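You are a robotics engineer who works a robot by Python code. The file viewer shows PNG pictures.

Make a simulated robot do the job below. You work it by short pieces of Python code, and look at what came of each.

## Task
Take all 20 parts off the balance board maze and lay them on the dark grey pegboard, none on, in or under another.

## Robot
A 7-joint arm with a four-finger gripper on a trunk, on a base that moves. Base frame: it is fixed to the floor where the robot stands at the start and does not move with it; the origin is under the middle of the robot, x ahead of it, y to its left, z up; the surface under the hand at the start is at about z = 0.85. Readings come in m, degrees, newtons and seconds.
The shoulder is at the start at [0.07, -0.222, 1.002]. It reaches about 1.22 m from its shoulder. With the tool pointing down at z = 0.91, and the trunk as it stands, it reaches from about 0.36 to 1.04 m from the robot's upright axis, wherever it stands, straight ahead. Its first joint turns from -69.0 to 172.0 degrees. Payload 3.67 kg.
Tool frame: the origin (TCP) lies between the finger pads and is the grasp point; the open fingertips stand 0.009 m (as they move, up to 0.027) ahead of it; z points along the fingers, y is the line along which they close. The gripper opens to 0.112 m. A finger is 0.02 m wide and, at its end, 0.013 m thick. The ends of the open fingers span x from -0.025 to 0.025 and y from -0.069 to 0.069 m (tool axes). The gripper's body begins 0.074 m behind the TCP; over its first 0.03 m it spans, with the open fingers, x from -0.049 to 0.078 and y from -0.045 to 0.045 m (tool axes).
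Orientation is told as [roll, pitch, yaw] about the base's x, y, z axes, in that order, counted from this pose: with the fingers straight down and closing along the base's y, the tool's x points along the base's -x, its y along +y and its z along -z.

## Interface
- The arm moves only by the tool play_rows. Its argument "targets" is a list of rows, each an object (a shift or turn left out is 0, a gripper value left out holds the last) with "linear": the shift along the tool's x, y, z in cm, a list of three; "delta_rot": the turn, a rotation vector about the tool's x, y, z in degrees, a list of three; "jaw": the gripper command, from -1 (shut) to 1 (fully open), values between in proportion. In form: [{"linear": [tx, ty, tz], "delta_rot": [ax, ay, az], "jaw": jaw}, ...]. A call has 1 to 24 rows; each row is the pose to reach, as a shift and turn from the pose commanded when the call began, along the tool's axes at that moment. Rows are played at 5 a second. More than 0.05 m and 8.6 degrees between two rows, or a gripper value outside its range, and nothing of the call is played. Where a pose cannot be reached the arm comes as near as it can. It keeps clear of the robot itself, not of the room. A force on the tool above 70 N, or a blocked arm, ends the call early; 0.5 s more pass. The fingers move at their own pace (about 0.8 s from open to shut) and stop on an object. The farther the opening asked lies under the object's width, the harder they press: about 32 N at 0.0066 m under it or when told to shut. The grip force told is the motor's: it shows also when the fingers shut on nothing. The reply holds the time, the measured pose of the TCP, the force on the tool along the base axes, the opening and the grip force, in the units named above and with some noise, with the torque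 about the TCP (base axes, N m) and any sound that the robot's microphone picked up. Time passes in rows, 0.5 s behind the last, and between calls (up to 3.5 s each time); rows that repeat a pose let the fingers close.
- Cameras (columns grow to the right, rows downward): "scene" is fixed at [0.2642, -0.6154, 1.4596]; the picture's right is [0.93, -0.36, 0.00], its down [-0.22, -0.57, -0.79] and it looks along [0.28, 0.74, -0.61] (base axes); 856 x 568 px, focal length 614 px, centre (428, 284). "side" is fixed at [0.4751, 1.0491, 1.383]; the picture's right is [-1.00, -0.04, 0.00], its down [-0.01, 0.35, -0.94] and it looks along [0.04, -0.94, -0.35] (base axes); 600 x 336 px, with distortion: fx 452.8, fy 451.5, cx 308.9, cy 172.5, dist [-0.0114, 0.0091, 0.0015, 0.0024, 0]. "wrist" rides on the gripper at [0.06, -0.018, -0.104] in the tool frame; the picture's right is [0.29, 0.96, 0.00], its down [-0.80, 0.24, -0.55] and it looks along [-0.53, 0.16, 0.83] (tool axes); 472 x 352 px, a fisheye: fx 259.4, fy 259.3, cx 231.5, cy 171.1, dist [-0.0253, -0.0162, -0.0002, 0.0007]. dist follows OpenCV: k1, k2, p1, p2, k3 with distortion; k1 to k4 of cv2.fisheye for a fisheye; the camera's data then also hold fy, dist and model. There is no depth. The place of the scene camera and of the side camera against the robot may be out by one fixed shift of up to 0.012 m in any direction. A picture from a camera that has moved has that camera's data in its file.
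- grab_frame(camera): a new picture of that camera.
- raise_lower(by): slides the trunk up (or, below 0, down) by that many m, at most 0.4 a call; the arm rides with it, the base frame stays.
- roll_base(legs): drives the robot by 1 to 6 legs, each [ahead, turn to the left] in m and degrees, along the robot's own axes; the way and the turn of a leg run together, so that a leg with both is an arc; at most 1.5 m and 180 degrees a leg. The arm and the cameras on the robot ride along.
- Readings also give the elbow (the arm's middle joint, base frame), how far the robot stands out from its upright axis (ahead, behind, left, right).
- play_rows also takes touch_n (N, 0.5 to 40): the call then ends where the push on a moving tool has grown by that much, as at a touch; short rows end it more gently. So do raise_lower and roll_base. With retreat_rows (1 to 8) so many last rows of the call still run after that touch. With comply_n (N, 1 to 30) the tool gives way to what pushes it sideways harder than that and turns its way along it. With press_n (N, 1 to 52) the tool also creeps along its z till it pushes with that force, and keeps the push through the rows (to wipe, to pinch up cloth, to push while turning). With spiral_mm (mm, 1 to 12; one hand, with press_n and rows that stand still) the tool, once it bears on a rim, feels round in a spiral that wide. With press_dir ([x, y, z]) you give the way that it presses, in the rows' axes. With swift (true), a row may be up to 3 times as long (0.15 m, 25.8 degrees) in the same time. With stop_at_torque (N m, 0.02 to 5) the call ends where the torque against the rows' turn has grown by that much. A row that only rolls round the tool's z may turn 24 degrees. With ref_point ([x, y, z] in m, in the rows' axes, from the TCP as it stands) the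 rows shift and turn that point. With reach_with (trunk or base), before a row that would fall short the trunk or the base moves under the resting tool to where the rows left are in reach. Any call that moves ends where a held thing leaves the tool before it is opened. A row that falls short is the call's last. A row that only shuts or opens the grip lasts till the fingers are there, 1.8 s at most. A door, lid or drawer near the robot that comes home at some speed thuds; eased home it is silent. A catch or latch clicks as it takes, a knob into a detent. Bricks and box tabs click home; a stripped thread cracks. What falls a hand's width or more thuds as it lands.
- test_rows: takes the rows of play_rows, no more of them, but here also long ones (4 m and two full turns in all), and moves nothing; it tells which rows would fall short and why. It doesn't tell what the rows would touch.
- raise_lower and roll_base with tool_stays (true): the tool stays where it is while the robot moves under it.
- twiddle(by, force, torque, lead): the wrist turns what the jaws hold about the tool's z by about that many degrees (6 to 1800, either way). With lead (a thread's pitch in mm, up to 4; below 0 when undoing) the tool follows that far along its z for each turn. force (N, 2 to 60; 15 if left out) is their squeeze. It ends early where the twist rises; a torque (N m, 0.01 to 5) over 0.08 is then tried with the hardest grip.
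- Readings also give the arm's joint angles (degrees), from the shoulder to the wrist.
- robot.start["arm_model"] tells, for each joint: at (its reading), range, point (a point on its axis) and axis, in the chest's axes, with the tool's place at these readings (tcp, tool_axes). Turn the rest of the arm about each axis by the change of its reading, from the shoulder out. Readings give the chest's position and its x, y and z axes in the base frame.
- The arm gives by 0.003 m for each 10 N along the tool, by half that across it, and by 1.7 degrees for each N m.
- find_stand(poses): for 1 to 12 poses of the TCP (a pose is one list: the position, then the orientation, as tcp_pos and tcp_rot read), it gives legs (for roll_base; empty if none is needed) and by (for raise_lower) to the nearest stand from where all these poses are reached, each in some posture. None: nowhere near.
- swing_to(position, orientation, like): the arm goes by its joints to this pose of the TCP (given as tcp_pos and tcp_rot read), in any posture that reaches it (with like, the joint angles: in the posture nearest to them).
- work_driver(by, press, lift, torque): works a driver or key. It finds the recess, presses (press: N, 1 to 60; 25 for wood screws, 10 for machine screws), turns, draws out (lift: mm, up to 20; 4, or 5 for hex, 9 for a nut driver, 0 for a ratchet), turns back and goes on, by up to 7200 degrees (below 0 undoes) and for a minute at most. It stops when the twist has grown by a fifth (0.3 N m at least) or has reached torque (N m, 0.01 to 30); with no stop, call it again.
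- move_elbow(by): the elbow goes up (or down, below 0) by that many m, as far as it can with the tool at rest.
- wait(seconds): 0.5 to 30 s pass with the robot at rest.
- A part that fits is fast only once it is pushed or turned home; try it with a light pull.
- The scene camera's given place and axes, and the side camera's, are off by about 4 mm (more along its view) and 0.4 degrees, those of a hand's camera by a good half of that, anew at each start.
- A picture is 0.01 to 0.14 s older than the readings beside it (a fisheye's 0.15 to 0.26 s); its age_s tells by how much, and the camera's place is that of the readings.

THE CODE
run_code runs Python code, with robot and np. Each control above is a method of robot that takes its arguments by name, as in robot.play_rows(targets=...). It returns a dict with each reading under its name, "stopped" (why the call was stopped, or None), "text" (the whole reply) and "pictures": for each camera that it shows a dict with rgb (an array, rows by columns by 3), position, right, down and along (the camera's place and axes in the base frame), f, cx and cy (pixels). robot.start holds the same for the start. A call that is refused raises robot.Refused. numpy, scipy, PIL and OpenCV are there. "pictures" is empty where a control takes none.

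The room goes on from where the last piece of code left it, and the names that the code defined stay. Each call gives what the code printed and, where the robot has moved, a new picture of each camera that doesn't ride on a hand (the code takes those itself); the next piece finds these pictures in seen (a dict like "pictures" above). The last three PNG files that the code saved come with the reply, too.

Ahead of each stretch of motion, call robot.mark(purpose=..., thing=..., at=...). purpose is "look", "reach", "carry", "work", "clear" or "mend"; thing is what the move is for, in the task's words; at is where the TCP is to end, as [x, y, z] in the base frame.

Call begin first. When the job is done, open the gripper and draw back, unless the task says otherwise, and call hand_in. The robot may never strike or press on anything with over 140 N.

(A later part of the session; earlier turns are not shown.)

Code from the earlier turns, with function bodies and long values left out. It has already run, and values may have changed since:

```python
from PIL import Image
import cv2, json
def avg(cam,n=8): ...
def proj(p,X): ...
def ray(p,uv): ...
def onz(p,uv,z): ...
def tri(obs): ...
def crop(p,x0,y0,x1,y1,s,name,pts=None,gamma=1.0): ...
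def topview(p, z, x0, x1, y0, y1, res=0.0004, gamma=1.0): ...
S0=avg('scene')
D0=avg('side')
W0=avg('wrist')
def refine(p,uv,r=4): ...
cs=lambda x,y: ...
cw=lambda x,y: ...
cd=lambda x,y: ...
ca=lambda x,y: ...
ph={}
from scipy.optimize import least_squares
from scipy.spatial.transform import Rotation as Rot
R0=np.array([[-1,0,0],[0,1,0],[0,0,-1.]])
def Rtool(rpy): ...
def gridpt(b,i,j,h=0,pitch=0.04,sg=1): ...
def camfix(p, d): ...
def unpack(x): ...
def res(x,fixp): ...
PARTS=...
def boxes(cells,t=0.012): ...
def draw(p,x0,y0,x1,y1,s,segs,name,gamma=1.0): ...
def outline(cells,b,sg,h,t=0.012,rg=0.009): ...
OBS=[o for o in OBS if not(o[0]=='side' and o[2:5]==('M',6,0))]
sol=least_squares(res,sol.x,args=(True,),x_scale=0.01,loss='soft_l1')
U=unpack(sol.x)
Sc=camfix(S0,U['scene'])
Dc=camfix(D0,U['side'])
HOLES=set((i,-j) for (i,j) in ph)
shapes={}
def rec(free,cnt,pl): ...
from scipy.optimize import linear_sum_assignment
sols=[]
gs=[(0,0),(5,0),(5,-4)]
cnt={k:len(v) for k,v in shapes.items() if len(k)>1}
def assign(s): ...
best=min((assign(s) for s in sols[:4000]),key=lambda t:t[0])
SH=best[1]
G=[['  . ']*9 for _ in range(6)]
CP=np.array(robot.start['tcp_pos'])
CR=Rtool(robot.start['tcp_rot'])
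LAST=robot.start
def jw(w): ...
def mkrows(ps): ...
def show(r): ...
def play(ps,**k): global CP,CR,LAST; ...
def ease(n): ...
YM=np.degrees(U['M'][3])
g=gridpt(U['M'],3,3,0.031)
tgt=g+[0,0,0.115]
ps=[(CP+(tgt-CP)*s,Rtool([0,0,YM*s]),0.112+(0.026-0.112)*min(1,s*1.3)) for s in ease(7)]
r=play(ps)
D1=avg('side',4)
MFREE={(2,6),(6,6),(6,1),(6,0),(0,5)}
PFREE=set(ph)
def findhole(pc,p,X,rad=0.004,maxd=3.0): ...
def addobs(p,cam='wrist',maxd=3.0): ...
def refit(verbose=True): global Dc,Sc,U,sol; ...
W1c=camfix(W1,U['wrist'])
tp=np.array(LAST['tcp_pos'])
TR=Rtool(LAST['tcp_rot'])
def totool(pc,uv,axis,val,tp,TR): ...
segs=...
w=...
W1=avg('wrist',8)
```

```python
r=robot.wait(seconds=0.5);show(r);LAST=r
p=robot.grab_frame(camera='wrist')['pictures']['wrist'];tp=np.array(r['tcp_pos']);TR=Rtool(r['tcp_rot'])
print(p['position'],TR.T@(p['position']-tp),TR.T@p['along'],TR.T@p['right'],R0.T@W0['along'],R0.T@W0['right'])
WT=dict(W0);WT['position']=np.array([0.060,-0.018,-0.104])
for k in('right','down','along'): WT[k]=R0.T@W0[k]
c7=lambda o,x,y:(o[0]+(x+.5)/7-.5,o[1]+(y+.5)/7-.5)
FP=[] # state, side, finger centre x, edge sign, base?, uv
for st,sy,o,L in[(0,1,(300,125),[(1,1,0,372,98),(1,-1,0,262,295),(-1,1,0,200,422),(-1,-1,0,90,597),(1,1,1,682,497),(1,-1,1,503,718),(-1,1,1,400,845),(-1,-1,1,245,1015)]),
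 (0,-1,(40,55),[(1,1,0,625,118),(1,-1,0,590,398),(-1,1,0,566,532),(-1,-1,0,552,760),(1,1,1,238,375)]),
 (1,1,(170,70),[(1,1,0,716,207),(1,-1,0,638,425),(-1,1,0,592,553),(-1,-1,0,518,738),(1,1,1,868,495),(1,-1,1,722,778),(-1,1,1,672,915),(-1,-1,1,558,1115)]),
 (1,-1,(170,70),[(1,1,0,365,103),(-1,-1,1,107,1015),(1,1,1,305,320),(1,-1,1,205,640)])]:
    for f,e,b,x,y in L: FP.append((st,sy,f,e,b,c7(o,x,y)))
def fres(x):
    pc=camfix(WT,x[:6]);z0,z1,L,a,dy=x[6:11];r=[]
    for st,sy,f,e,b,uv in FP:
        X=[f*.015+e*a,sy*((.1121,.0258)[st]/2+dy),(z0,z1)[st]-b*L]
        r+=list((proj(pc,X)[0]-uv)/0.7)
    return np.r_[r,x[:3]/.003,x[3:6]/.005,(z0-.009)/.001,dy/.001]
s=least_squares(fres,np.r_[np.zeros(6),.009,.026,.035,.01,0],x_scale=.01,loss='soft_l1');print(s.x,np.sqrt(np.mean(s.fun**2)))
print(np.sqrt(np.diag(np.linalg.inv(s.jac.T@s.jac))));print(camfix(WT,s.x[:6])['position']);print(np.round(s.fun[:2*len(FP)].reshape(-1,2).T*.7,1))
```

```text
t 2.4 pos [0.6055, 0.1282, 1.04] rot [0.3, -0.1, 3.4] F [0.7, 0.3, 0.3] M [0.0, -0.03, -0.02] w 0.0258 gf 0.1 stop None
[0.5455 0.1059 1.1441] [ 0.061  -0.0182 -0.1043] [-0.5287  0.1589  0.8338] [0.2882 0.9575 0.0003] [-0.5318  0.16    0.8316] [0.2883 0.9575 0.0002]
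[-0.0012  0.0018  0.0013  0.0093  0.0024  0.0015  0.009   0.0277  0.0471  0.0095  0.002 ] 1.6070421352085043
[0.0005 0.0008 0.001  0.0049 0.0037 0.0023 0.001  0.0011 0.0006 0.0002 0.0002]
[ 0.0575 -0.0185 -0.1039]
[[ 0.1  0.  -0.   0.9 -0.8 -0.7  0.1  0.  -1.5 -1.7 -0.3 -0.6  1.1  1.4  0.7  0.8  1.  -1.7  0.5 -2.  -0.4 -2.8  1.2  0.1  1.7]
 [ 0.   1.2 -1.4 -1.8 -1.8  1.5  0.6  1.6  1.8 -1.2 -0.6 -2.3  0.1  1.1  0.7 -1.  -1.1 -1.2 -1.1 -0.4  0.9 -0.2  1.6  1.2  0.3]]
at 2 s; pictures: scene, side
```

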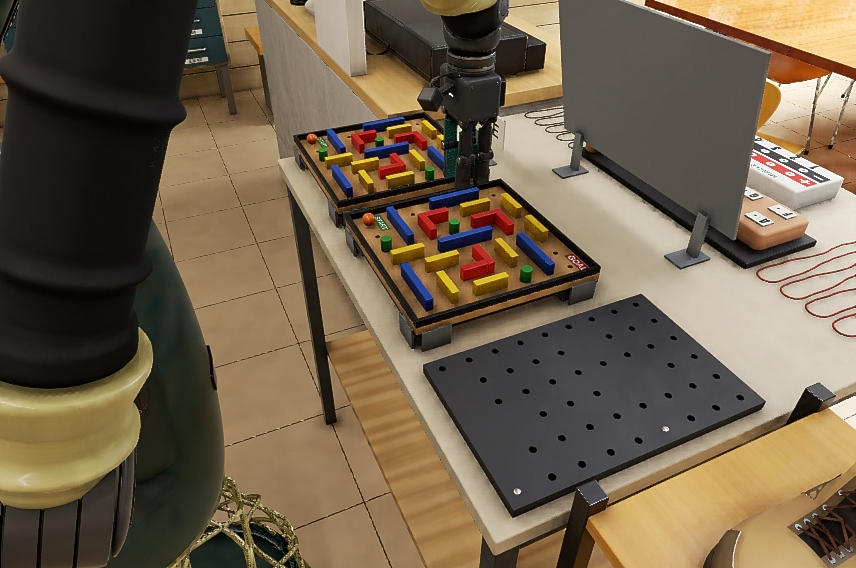

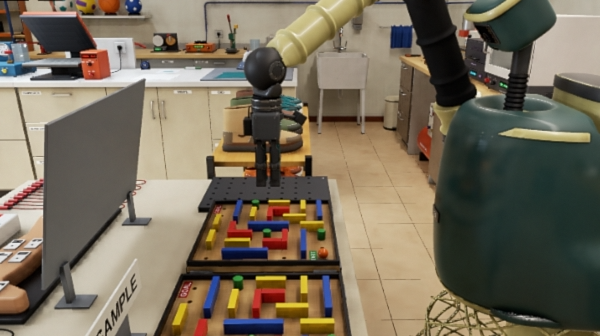

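```python
MC=camfix(WT,s.x[:6]);HW=0.020;RG=0.009
def camat(tp,TR,base=None):
    q=dict(MC);q['position']=tp+TR@MC['position']
    for k in('right','down','along'): q[k]=TR@MC[k]
    if base is not None: q['rgb']=base['rgb']
    return q
def fmask(w):
    m=np.zeros((352,472),np.uint8)
    for sy in(-1,1):
        for (z0,z1,t0,t1,xx) in((-.02,.029,.0,.018,.027),(-.036,-.016,.0,.024,.029),(-.08,-.03,0,.03,.027)):
            C=np.array([[x,sy*(w/2+t),z] for x in np.linspace(-xx,xx,5) for t in(t0,t1) for z in np.linspace(z0,z1,4)])
            cv2.fillConvexPoly(m,cv2.convexHull(proj(MC,C).astype(np.int32)),1)
    cv2.fillPoly(m,[np.array([[0,320],[55,235],[75,203],[140,200],[165,245],[360,270],[385,250],[420,270],[472,340],[472,352],[0,352]])],1)
    yy,xx=np.mgrid[:352,:472];m[np.hypot(xx-231.5,yy-171)>255]=1
    return cv2.dilate(m,np.ones((3,3),np.uint8))
def samp(img,uv):
    uv=np.asarray(uv,np.float32);return cv2.remap(img,uv[...,0],uv[...,1],cv2.INTER_LINEAR)
def cls(c):
    h,s_,v=cv2.cvtColor(np.clip(c,0,255).astype(np.uint8).reshape(1,1,3),cv2.COLOR_RGB2HSV)[0,0]
    if (h<7 or h>168) and s_>110: return 'R'
    if 20<=h<=33 and s_>140: return 'Y'
    if 103<=h<=125 and s_>100: return 'B'
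    if 50<=h<=75 and s_>90: return 'G'
    if 8<=h<=20 and 45<s_<165 and v>70: return 'wood'
    if s_<55 and 35<v<150: return 'peg'
    return '?'
def sil(cells,b,cam):
    # silhouette samples (point, tangent, outward point) of a part standing on board pose b
    out=[]
    if len(cells)==1:
        c=gridpt(b,*cells[0],HW);v=cam-c
        for a in np.linspace(0,2*np.pi,14,endpoint=False):
            n=np.array([np.cos(a),np.sin(a),0]);X=c+RG*n
            if n@v>0: X=X-[0,0,HW]
            out.append((X,np.array([-n[1],n[0],0]),n))
        return out
    for lo,hi in boxes(cells):
        C=[gridpt(b,i,j,0) for i,j in[(lo[0],lo[1]),(hi[0],lo[1]),(hi[0],hi[1]),(lo[0],hi[1])]]
        for A,B in zip(C,C[1:]+C[:1]):
            L=np.linalg.norm(B-A);t=(B-A)/L;n=np.array([t[1],-t[0],0])
            h=0 if n@(cam-A)>0 else HW
            for f in(np.linspace(.1,.9,6) if L>.02 else(.35,.65)): out.append((A+(B-A)*f+[0,0,h],t,n))
    return out
def edges(pc,S,col,mask,rng=4,bg=('wood','peg')):
    img=pc['rgb'].astype(np.float32);E=[]
    for X,t,n in S:
        if (X-pc['position'])@pc['along']<.02: continue
        uv,ut,un=proj(pc,[X,X+t*.001,X+n*.001]);d=ut-uv;d/=np.linalg.norm(d);nn=np.array([d[1],-d[0]])
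        if nn@(un-uv)<0: nn=-nn
        k=np.arange(-rng-2,rng+2.01,.5);P=uv+k[:,None]*nn
        if P.min()<1 or P[:,0].max()>img.shape[1]-2 or P[:,1].max()>img.shape[0]-2: continue
        if mask is not None and mask[P[:,1].round().astype(int),P[:,0].round().astype(int)].any(): continue
        C=samp(img,P[None])[0];ch=C/(C.sum(1,keepdims=True)+15)
        gr=np.linalg.norm(ch[2:]-ch[:-2],axis=1);i=int(np.argmax(gr[3:-3]))+4
        if cls(C[i-4])!=col or cls(C[i+4]) not in bg: continue
        a,b_=C[i-4],C[i+4];al=(C[i-4:i+5]-a)@(b_-a)/((b_-a)@(b_-a));j=int(np.argmax(al>.5))
        e=k[i-4+j-1]+.5*(.5-al[j-1])/(al[j]-al[j-1]);E.append((X,uv+e*nn,nn))
    return E
WHERE={n:'M' for n in PARTS}
def cellsof(n): return PARTS[n] if WHERE[n]=='M' else [(i+SH[n][0],j+SH[n][1]) for i,j in PARTS[n]]
def freeholes():
    occ={(WHERE[n],c) for n in PARTS if WHERE[n] in'MP' for c in cellsof(n)}
    return [('M',(i,j)) for i in range(7) for j in range(7) if ('M',(i,j)) not in occ]+[('P',c) for c in HOLES if ('P',c) not in occ]
def locate(W,r,boards='MP',name=None,d0=None,sr=.002,st=.002):
    tp=np.array(r['tcp_pos']);TR=Rtool(r['tcp_rot']);mask=fmask(r['grip_width']);d=np.zeros(6) if d0 is None else np.array(d0,float)
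    pose=lambda d:(tp+d[:3],Rot.from_rotvec(d[3:6]).as_matrix()@TR)
    for rng,md in((5,6),(3,2.5),(2,1.5)):
        pc=camat(*pose(d),W);E=[];Hs=[]
        for n in PARTS:
            if n!='ball' and WHERE[n] in boards: E+=[(*e,WHERE[n],n) for e in edges(pc,sil(cellsof(n),U[WHERE[n]],pc['position']),n[0],mask,rng)]
        for b,c in freeholes():
            if b not in boards: continue
            X=gridpt(U[b],*c);q=findhole(pc,W,X,maxd=md)
            if q is not None and not mask[int(q[1]),int(q[0])]: Hs.append((X,q,b,c))
        def f(x):
            pc=camat(*pose(x));r_=[x[:3]/st,x[3:6]/sr,x[6:7]/.5]
            if E: r_.append((((proj(pc,[e[0] for e in E])-[e[1] for e in E])*[e[2] for e in E]).sum(1)+x[6])/.8)
            if Hs: r_.append(((proj(pc,[h[0] for h in Hs])-[h[1] for h in Hs])/.3).ravel())
            return np.concatenate(r_)
        s_=least_squares(f,np.r_[d,0],x_scale=[.001]*6+[1],loss='soft_l1');d=s_.x[:6]
    if name:
        im=cv2.resize((255*(W['rgb']/255.)**.75).astype(np.uint8),None,fx=3,fy=3,interpolation=cv2.INTER_CUBIC)[:800]
        pc=camat(*pose(d),W)
        for q in [e[1] for e in E]+[h[1] for h in Hs]: cv2.circle(im,tuple(((q+.5)*3).astype(int).tolist()),2,(0,255,255),-1)
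        Image.fromarray(im).save(name)
    print('locate',boards,'edges',len(E),'holes',len(Hs),'d mm',d[:3]*1e3,'deg',np.degrees(d[3:]),'rms %.2f bias %.2f'%(np.sqrt(np.mean(s_.fun[7:]**2)),s_.x[6]))
    return d,E,Hs
R1_=LAST
for b in('MP','M','P'):
    o0=locate(W0,robot.start,b,'a.png' if b=='MP' else None,d0=[-.003,0,0,0,0,0]);o1=locate(W1,R1_,b,'b.png' if b=='MP' else None,d0=[-.003,0,0,0,0,0])
```

```text
locate MP edges 268 holes 19 d mm [-3.0921  1.1535 -3.4465] deg [-0.4082 -0.2391  0.0526] rms 0.70 bias -0.05
locate MP edges 116 holes 18 d mm [-4.6133 -0.0154 -2.5265] deg [-0.3471 -0.4062  0.054 ] rms 0.62 bias 0.06
locate M edges 266 holes 4 d mm [-2.2729 -0.71   -3.5981] deg [-0.0401 -0.0941 -0.0168] rms 0.67 bias -0.05
locate M edges 114 holes 1 d mm [-3.6653 -0.8753 -3.1292] deg [-0.0137 -0.017   0.0146] rms 0.66 bias -0.02
locate P edges 0 holes 15 d mm [-1.3499 -0.2536  0.3812] deg [-0.0113 -0.0023 -0.0299] rms 0.22 bias 0.00
locate P edges 0 holes 17 d mm [-3.5935 -0.0441  0.4205] deg [-0.0187 -0.0978 -0.0625] rms 0.26 bias 0.00
at 2 s; pictures: a.png, b.png
```

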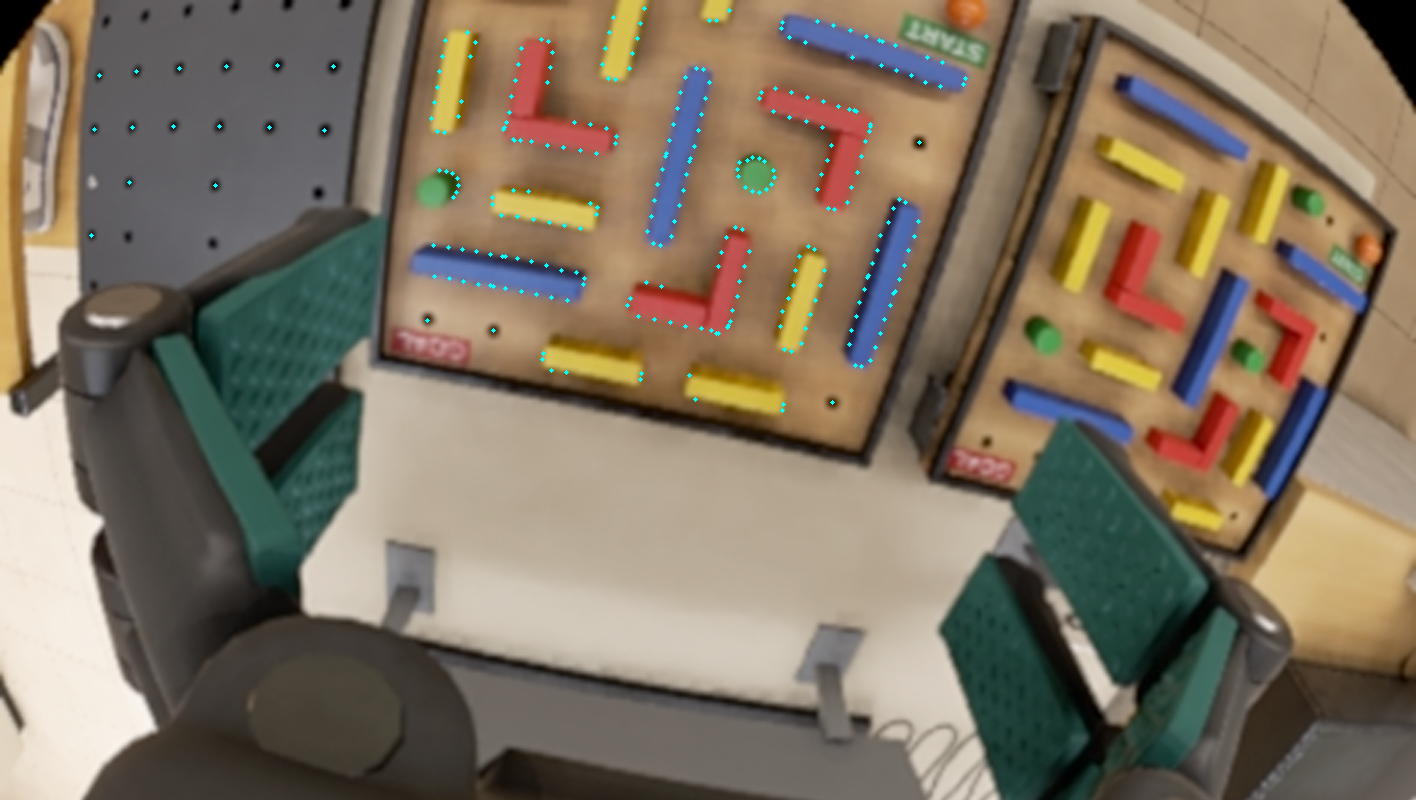

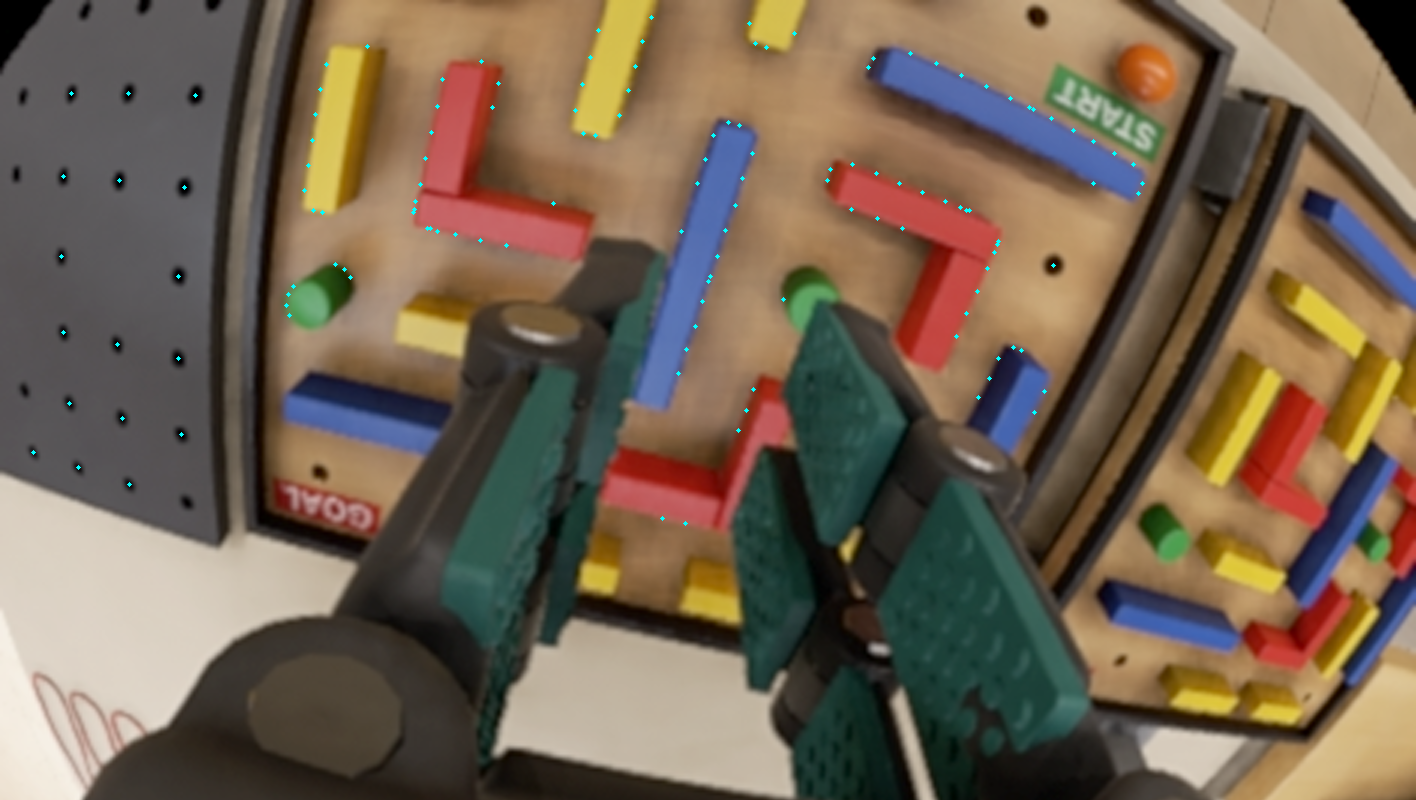

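```python
def togrid(b,X):
    c,s_=np.cos(b[3]),np.sin(b[3]);d=np.atleast_2d(X)-b[:3];return np.stack([c*d[:,0]+s_*d[:,1],-s_*d[:,0]+c*d[:,1],d[:,2]],1)
def fromgrid(b,L):
    c,s_=np.cos(b[3]),np.sin(b[3]);L=np.atleast_2d(L);return b[:3]+np.stack([c*L[:,0]-s_*L[:,1],s_*L[:,0]+c*L[:,1],L[:,2]],1)
VIEWS=[]
def pack(E,Hs):
    v={}
    for b in'MP':
        e=[x for x in E if x[3]==b];h=[x for x in Hs if x[2]==b]
        if e: L=togrid(U[b],[x[0] for x in e]);v['e'+b]=(L[:,:2],(L[:,2]>.01)*1.,np.array([x[1] for x in e]),np.array([x[2] for x in e]))
        if h: v['h'+b]=(togrid(U[b],[x[0] for x in h]),np.array([x[1] for x in h]))
    return v
def addview(r,outs):
    v=pack(sum([o[1] for o in outs],[]),sum([o[2] for o in outs],[]));v['tp']=np.array(r['tcp_pos']);v['TR']=Rtool(r['tcp_rot']);VIEWS.append(v)
for W,r in((W0,robot.start),(W1,R1_)): addview(r,[locate(W,r,b,d0=[-.003,0,0,0,0,0]) for b in'MP'])
E=[]
for n in PARTS:
    if n!='ball': E+=[(*e,'M',n) for e in edges(Sc,sil(PARTS[n],U['M'],Sc['position']),n[0],None,2)]
SV=pack(E,[(gridpt(U[o[2]],o[3],o[4],sg=-1 if o[2]=='P' else 1),o[5],o[2]) for o in OBS if o[0]=='scene']);print(len(E))
MC0=dict(MC)
def vres(v,pc,B,h,bias):
    r=[]
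    for b in'MP':
        if 'e'+b in v:
            L,t,uv,nn=v['e'+b];r.append((((proj(pc,fromgrid(B[b],np.c_[L,t*h]))-uv)*nn).sum(1)+bias)/.7)
        if 'h'+b in v:
            L,uv=v['h'+b];r.append(((proj(pc,fromgrid(B[b],L))-uv)/.2).ravel())
    return np.concatenate(r)
def bundle():
    global MC,HW,Sc,BS
    def f(x):
        global MC
        B=dict(P=x[:4],M=x[4:8]);h=x[8];MC=camfix(MC0,x[15:21])
        r=[x[9:12]/.009,x[12:15]/.007,x[15:18]/.0015,x[18:21]/.005,vres(SV,camfix(S0,x[9:15]),B,h,x[21])]
        for k,v in enumerate(VIEWS):
            d=x[23+6*k:29+6*k];r+=[d[:3]/.0007,d[3:]/.002,vres(v,camat(v['tp']+d[:3],Rot.from_rotvec(d[3:]).as_matrix()@v['TR']),B,h,x[22])]
        return np.concatenate(r)
    BS=least_squares(f,np.r_[U['P'],U['M'],HW,U['scene'],np.zeros(8+6*len(VIEWS))],x_scale=.01,loss='soft_l1');x=BS.x;f(x)
    U['P'],U['M'],HW,U['scene']=x[:4],x[4:8],x[8],x[9:15];Sc=camfix(S0,U['scene'])
    print('P',U['P'],'M',U['M'],'h',HW,'mount',x[15:21],MC['position'],'bias',x[21:23],'rms',np.sqrt(np.mean(BS.fun**2)))
    print(np.round(x[23:].reshape(-1,6)*[1e3,1e3,1e3,57.3,57.3,57.3],2))
bundle()
o1=locate(W1,R1_,'MP')
```

```text
locate M edges 266 holes 4 d mm [-2.2729 -0.71   -3.5981] deg [-0.0401 -0.0941 -0.0168] rms 0.67 bias -0.05
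locate P edges 0 holes 15 d mm [-1.3499 -0.2536  0.3812] deg [-0.0113 -0.0023 -0.0299] rms 0.22 bias 0.00
locate M edges 114 holes 1 d mm [-3.6653 -0.8753 -3.1292] deg [-0.0137 -0.017   0.0146] rms 0.66 bias -0.02
locate P edges 0 holes 17 d mm [-3.5935 -0.0441  0.4205] deg [-0.0187 -0.0978 -0.0625] rms 0.26 bias 0.00
183
P [ 0.483  -0.0906  0.8692  0.0591] M [ 0.4977 -0.0001  0.8974  0.0605] h 0.022127253610957867 mount [ 0.      0.     -0.0001 -0.0074 -0.0032 -0.0037] [ 0.0575 -0.0185 -0.104 ] bias [-0.4083 -0.1803] rms 0.578012962661787
[[-0.01  0.37 -0.3  -0.04 -0.08 -0.01]
 [ 0.03 -0.36  0.32  0.01  0.02  0.02]]
locate MP edges 110 holes 18 d mm [-0.0388 -0.4046  0.3022] deg [0.0185 0.0029 0.0203] rms 0.52 bias -0.20
at 2 s; pictures: none, as the robot has not moved
```

```python
FX=np.array([.009,.027,.047,.0095,.002])
def bundle():
    global MC,HW,Sc,BS,FX
    MC0=dict(WT)
    def f(x):
        global MC
        B=dict(P=x[:4],M=x[4:8]);h=x[8];MC=camfix(MC0,x[15:21]);z0,z1,L,a,dy=x[23:28]
        r=[x[9:12]/.009,x[12:15]/.007,x[15:18]/.003,x[18:21]/.005,vres(SV,camfix(S0,x[9:15]),B,h,x[21]),[(z0-.009)/.001,(z1-.0265)/.001,dy/.001]]
        r.append(((proj(MC,[[f_*.015+e*a,sy*((.1121,.0258)[st]/2+dy),(z0,z1)[st]-b*L] for st,sy,f_,e,b,uv in FP])-[q[5] for q in FP])/1.5).ravel())
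        for k,v in enumerate(VIEWS):
            d=x[28+6*k:34+6*k];r+=[d[:3]/.0007,d[3:]/.002,vres(v,camat(v['tp']+d[:3],Rot.from_rotvec(d[3:]).as_matrix()@v['TR']),B,h,x[22])]
        return np.concatenate(r)
    BS=least_squares(f,np.r_[U['P'],U['M'],HW,U['scene'],np.zeros(8),FX,np.zeros(6*len(VIEWS))],x_scale=.01,loss='soft_l1');x=BS.x;f(x)
    U['P'],U['M'],HW,U['scene']=x[:4],x[4:8],x[8],x[9:15];Sc=camfix(S0,U['scene']);FX=x[23:28]
    print('P',U['P'],'M',U['M'],'h',HW,'mount',x[15:21],MC['position'],'fingers',FX,'rms',np.sqrt(np.mean(BS.fun**2)))
    print(np.round(x[28:].reshape(-1,6)*[1e3,1e3,1e3,57.3,57.3,57.3],2))
bundle()
d,_,_=locate(W1,R1_,'MP')
GH=0.033
def aim(p,R,d,r=None):
    # command that brings the seen tool pose to (p,R), given the present command and the seen pose
    r=r or LAST;tp=np.array(r['tcp_pos'])+d[:3];TR=Rot.from_rotvec(d[3:]).as_matrix()@Rtool(r['tcp_rot'])
    return CP+(p-tp),R@TR.T@CR
def lerp(p,R,ss,w=None):
    rv=Rot.from_matrix(R@CR.T).as_rotvec()
    return [(CP+(p-CP)*s_,Rot.from_rotvec(rv*s_).as_matrix()@CR,w) for s_ in ss]
YM=np.degrees(U['M'][3]);g=gridpt(U['M'],3,3,GH)
p,R=aim(g+[0,0,.026],Rtool([0,0,YM]),d);print(p,g)
r=play(lerp(p,R,ease(5)))
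W2=avg('wrist',4);o=locate(W2,r,'MP','a.png');R2_=r
```

```text
P [ 0.4823 -0.0903  0.8687  0.0582] M [0.4971 0.0002 0.8968 0.0596] h 0.022122999608575094 mount [-0.0008  0.0011  0.0014  0.0013 -0.0012 -0.0014] [ 0.0581 -0.0183 -0.1034] fingers [0.0086 0.0268 0.0465 0.0095 0.0019] rms 0.5959459073770533
[[-0.04  0.35 -0.3  -0.05 -0.07 -0.01]
 [ 0.06 -0.34  0.32  0.01  0.04  0.02]]
locate MP edges 112 holes 19 d mm [ 0.0028 -0.3731  0.2744] deg [0.0094 0.0152 0.024 ] rms 0.53 bias -0.24
[0.6105 0.1259 0.9558] [0.6097 0.1271 0.9298]
t 3.9 pos [0.61, 0.1273, 0.9566] rot [-0.2, 0.3, 3.4] F [0.0, 0.4, 0.3] M [0.02, -0.02, -0.02] w 0.0258 gf 0.0 stop None
locate MP edges 64 holes 9 d mm [ 0.5646 -0.6944  0.6302] deg [ 0.0371 -0.0565  0.0741] rms 0.73 bias -0.26
at 4 s; pictures: scene, side, a.png
```

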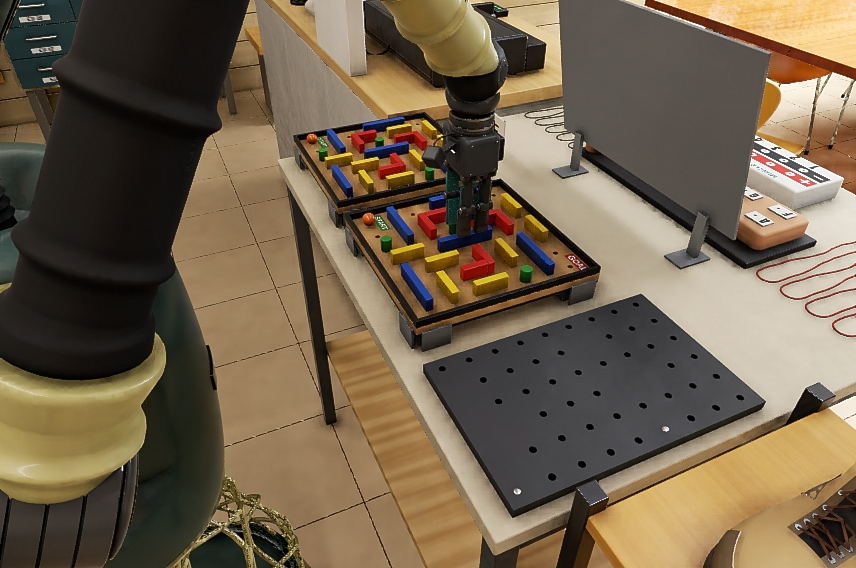

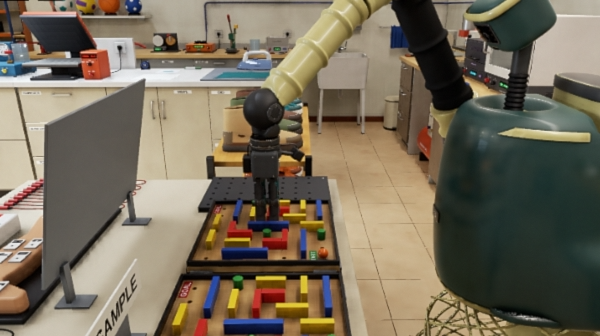

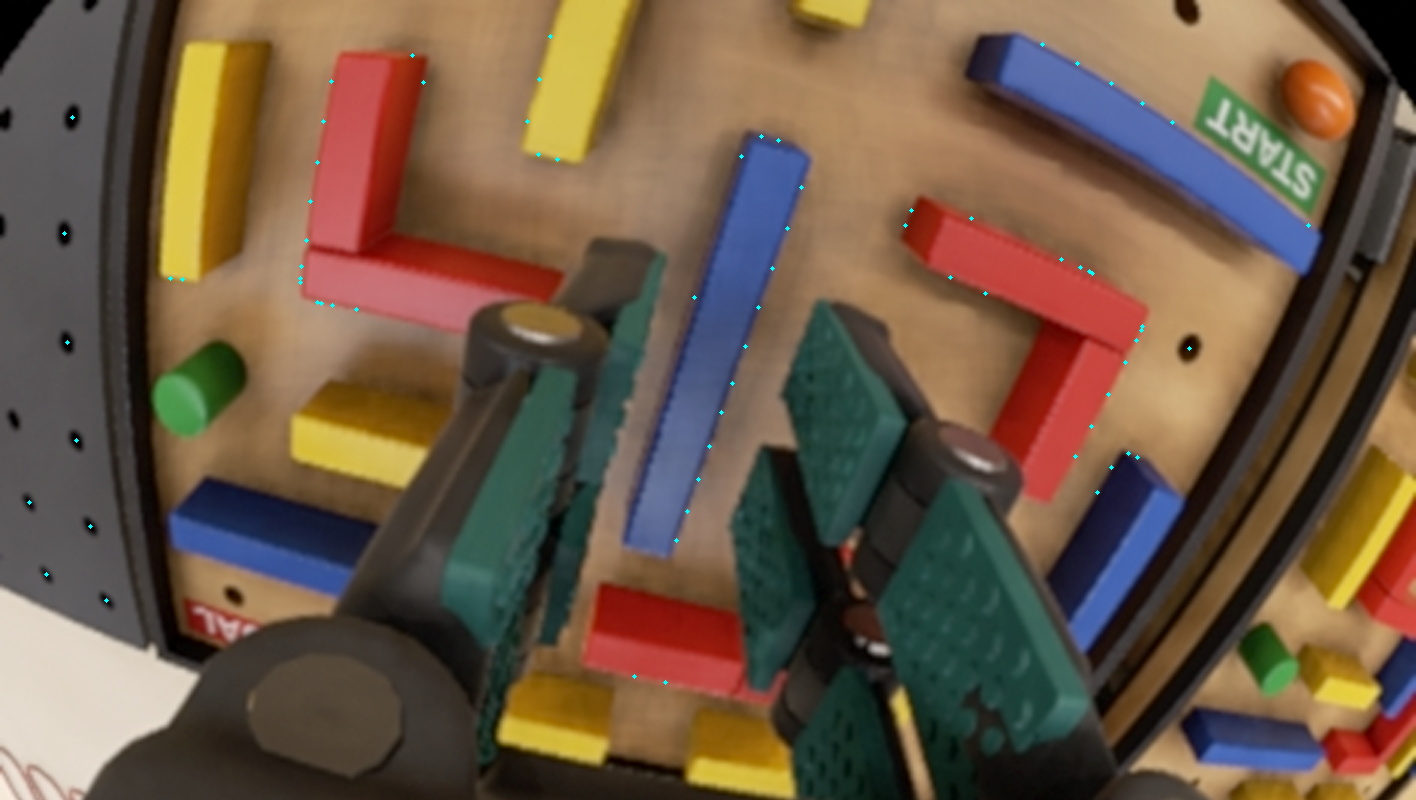

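```python
def cls(c):
    h,s_,v=cv2.cvtColor(np.clip(c,0,255).astype(np.uint8).reshape(1,1,3),cv2.COLOR_RGB2HSV)[0,0]
    if (h<6 or h>168) and s_>95: return 'R'
    if 20<=h<=33 and s_>125: return 'Y'
    if 103<=h<=125 and s_>80: return 'B'
    if 50<=h<=75 and s_>90: return 'G'
    if 7<=h<=19 and 45<s_<200 and v>55: return 'wood'
    if s_<55 and 35<v<150: return 'peg'
    return '?'
o=locate(W2,R2_,'MP');addview(R2_,[o]);bundle();d=locate(W2,R2_,'MP')[0]
g=gridpt(U['M'],3,3,GH);p,R=aim(g,Rtool([0,0,np.degrees(U['M'][3])]),d)
r=play(lerp(p,R,[.3,.6,.85,1],0.021),touch_n=6)
if not r['stopped']:
    W3=avg('wrist',3);R3_=r;o=locate(W3,r,'M','a.png')
    r=play([(CP,CR,0.0)])
    W4=avg('wrist',3);R4_=r;o=locate(W4,r,'M','b.png');print(r['text'])
```

```text
locate MP edges 96 holes 9 d mm [ 0.5671 -0.7401  0.431 ] deg [ 0.0213 -0.093   0.0702] rms 0.88 bias -0.52
P [ 0.4821 -0.09    0.8684  0.0578] M [0.4969 0.0005 0.8967 0.0594] h 0.02198966634036901 mount [-0.0008  0.001   0.0014  0.0007 -0.0012 -0.0015] [ 0.0582 -0.0183 -0.1034] fingers [0.0086 0.0268 0.0465 0.0095 0.0019] rms 0.6814729869320811
[[-0.21  0.58 -0.5  -0.05 -0.05 -0.03]
 [-0.08 -0.1   0.1   0.    0.06 -0.01]
 [ 0.34 -0.39  0.37  0.01 -0.04  0.06]]
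locate MP edges 94 holes 9 d mm [ 0.4075 -0.4665  0.2122] deg [ 0.0142 -0.0721  0.0451] rms 0.87 bias -0.49
t 5.4 pos [0.6104, 0.1272, 0.9294] rot [-0.2, 0.0, 3.4] F [-0.4, -0.5, -0.1] M [0.02, 0.0, 0.0] w 0.021 gf 0.1 stop None
locate M edges 65 holes 1 d mm [-0.9435 -0.4818  1.8092] deg [-0.0079 -0.0023  0.0086] rms 0.83 bias -0.44
t 5.9 pos [0.61, 0.1286, 0.9286] rot [-0.1, 0.0, 3.4] F [-0.4, 1.9, -0.2] M [0.07, 0.0, 0.0] w 0.0123 gf 31.3 stop None
locate M edges 78 holes 1 d mm [-0.2766 -1.1284  0.9181] deg [-0.1649 -0.0318  0.0527] rms 1.02 bias -0.64
time_s: 5.9
tcp_pos: [0.61, 0.1286, 0.9286]
tcp_rot: [-0.1, 0.0, 3.4]
contact_force: [-0.4, 1.9, -0.2]
mean force: [-0.1, 0.6, 0.15]
moment: [0.07, 0.0, 0.0]
grip_width: 0.0123
grasp_force: 31.3
joint angles: [153.7, -8.7, 34.8, 106.1, -11.2, -48.1, 39.1]
elbow: [0.3239, -0.1205, 1.4467]
joints allow a turn about the tool's z of: [30.0, -250.0]
trunk travel left (down, up): [-0.45, 0.39]
robot x, y, heading: [0.0012, -0.0007, -0.0]
stands out: [0.679, 0.28, 0.3, 0.3]
chest position: [0.0004, -0.0003, 1.0022]
chest axes: [[1.0, 0.0001, -0.0002], [-0.0001, 1.0, 0.0], [0.0002, 0.0, 1.0]]
at 6 s; pictures: scene, side, a.png, b.png
```

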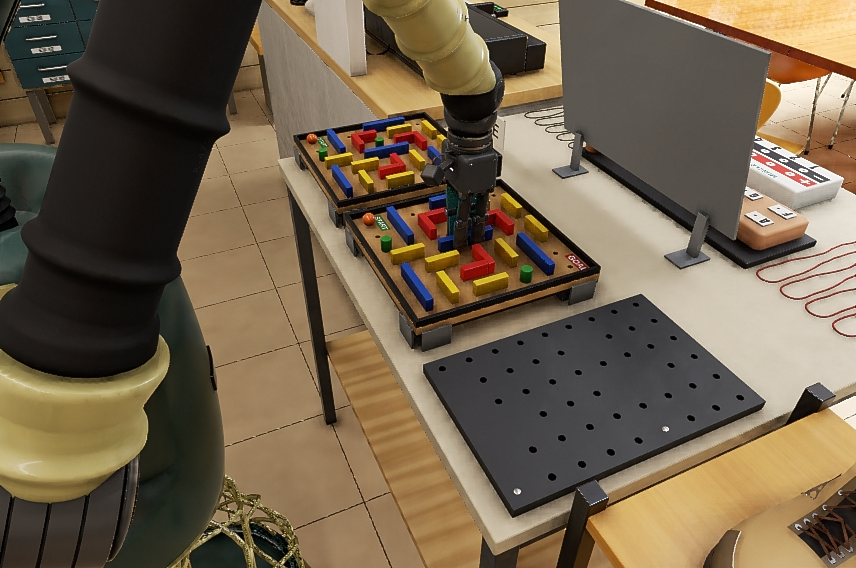

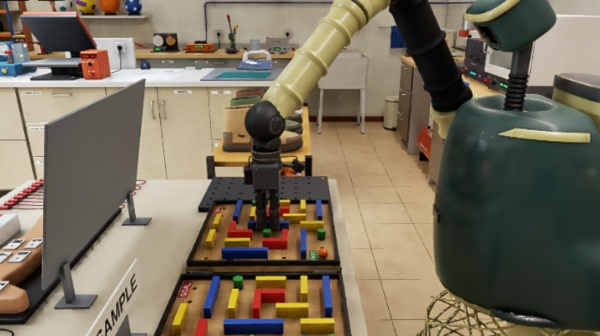

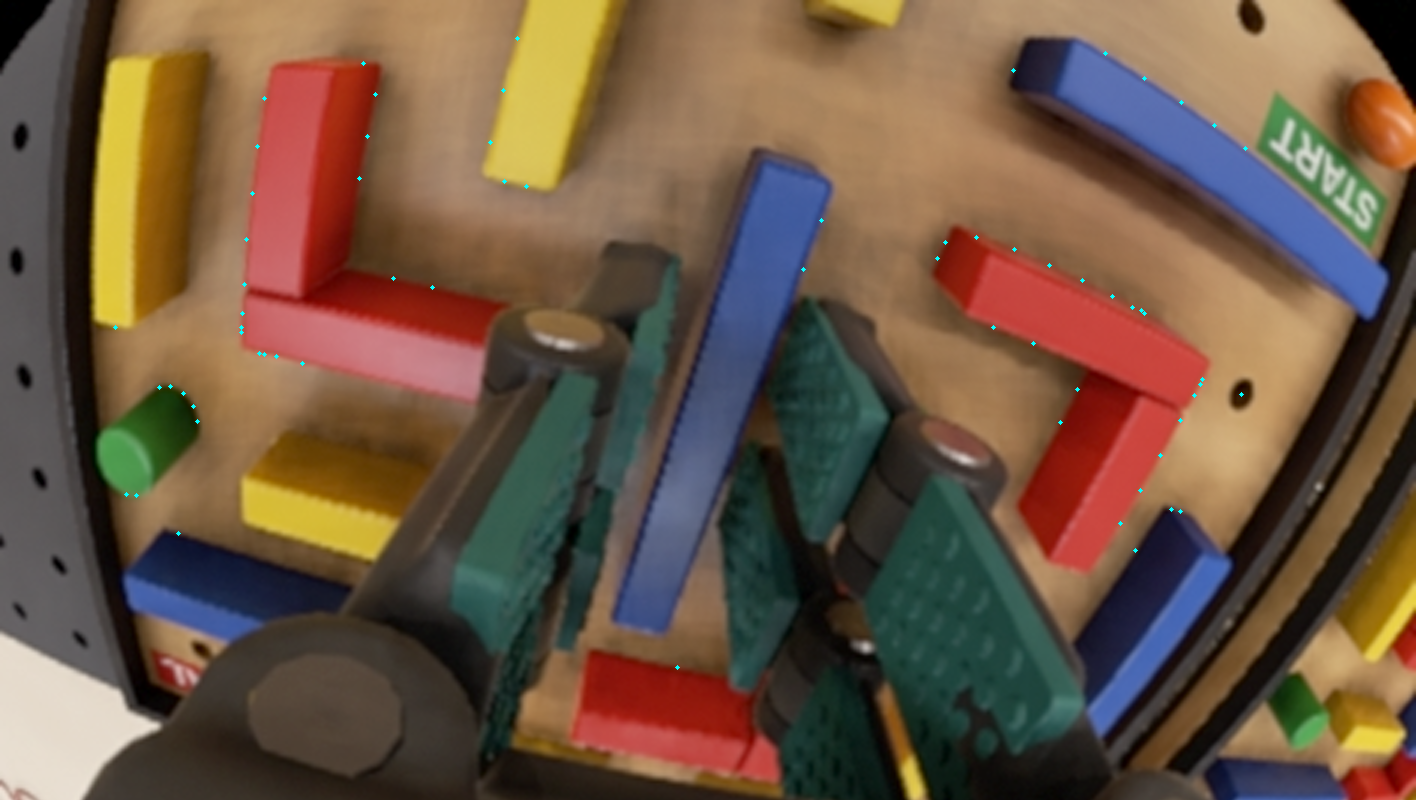

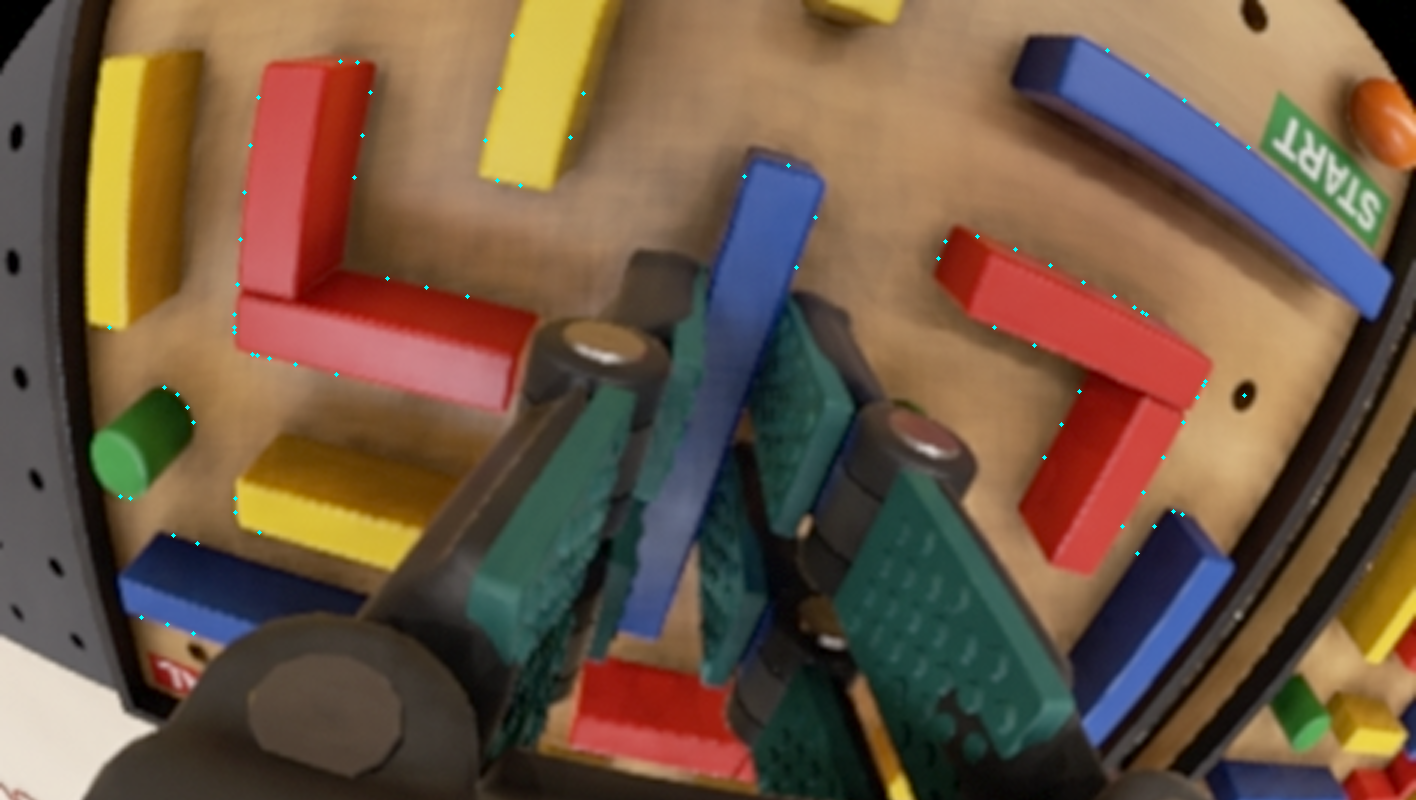

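```python
n='B3';gP=gridpt(U['P'],3+SH[n][0],3+SH[n][1],GH)
robot.mark(purpose='carry',thing='middle blue wall',at=[float(x) for x in gP])
r=play(lerp(CP+[0,0,.028],CR,[.15,.4,.7,1]),touch_n=10)
WHERE[n]='H'
W5=avg('wrist',3);R5_=r;o=locate(W5,r,'M','a.png')
S5=avg('scene',5);crop(S5,420,190,520,270,12,'b.png',gamma=.7)
D5=avg('side',5);crop(D5,230,185,310,245,14,'c.png',gamma=.7)
```

```text
t 7.6 pos [0.6089, 0.1272, 0.9575] rot [-0.2, 0.1, 3.4] F [1.1, 0.1, 0.1] M [-0.03, 0.05, 0.03] w 0.0123 gf 32.0 stop None
locate M edges 81 holes 1 d mm [-0.779  -0.8329 -0.6532] deg [-0.0269 -0.0366  0.0674] rms 0.89 bias -0.39
at 8 s; pictures: scene, side, a.png, b.png, c.png
```

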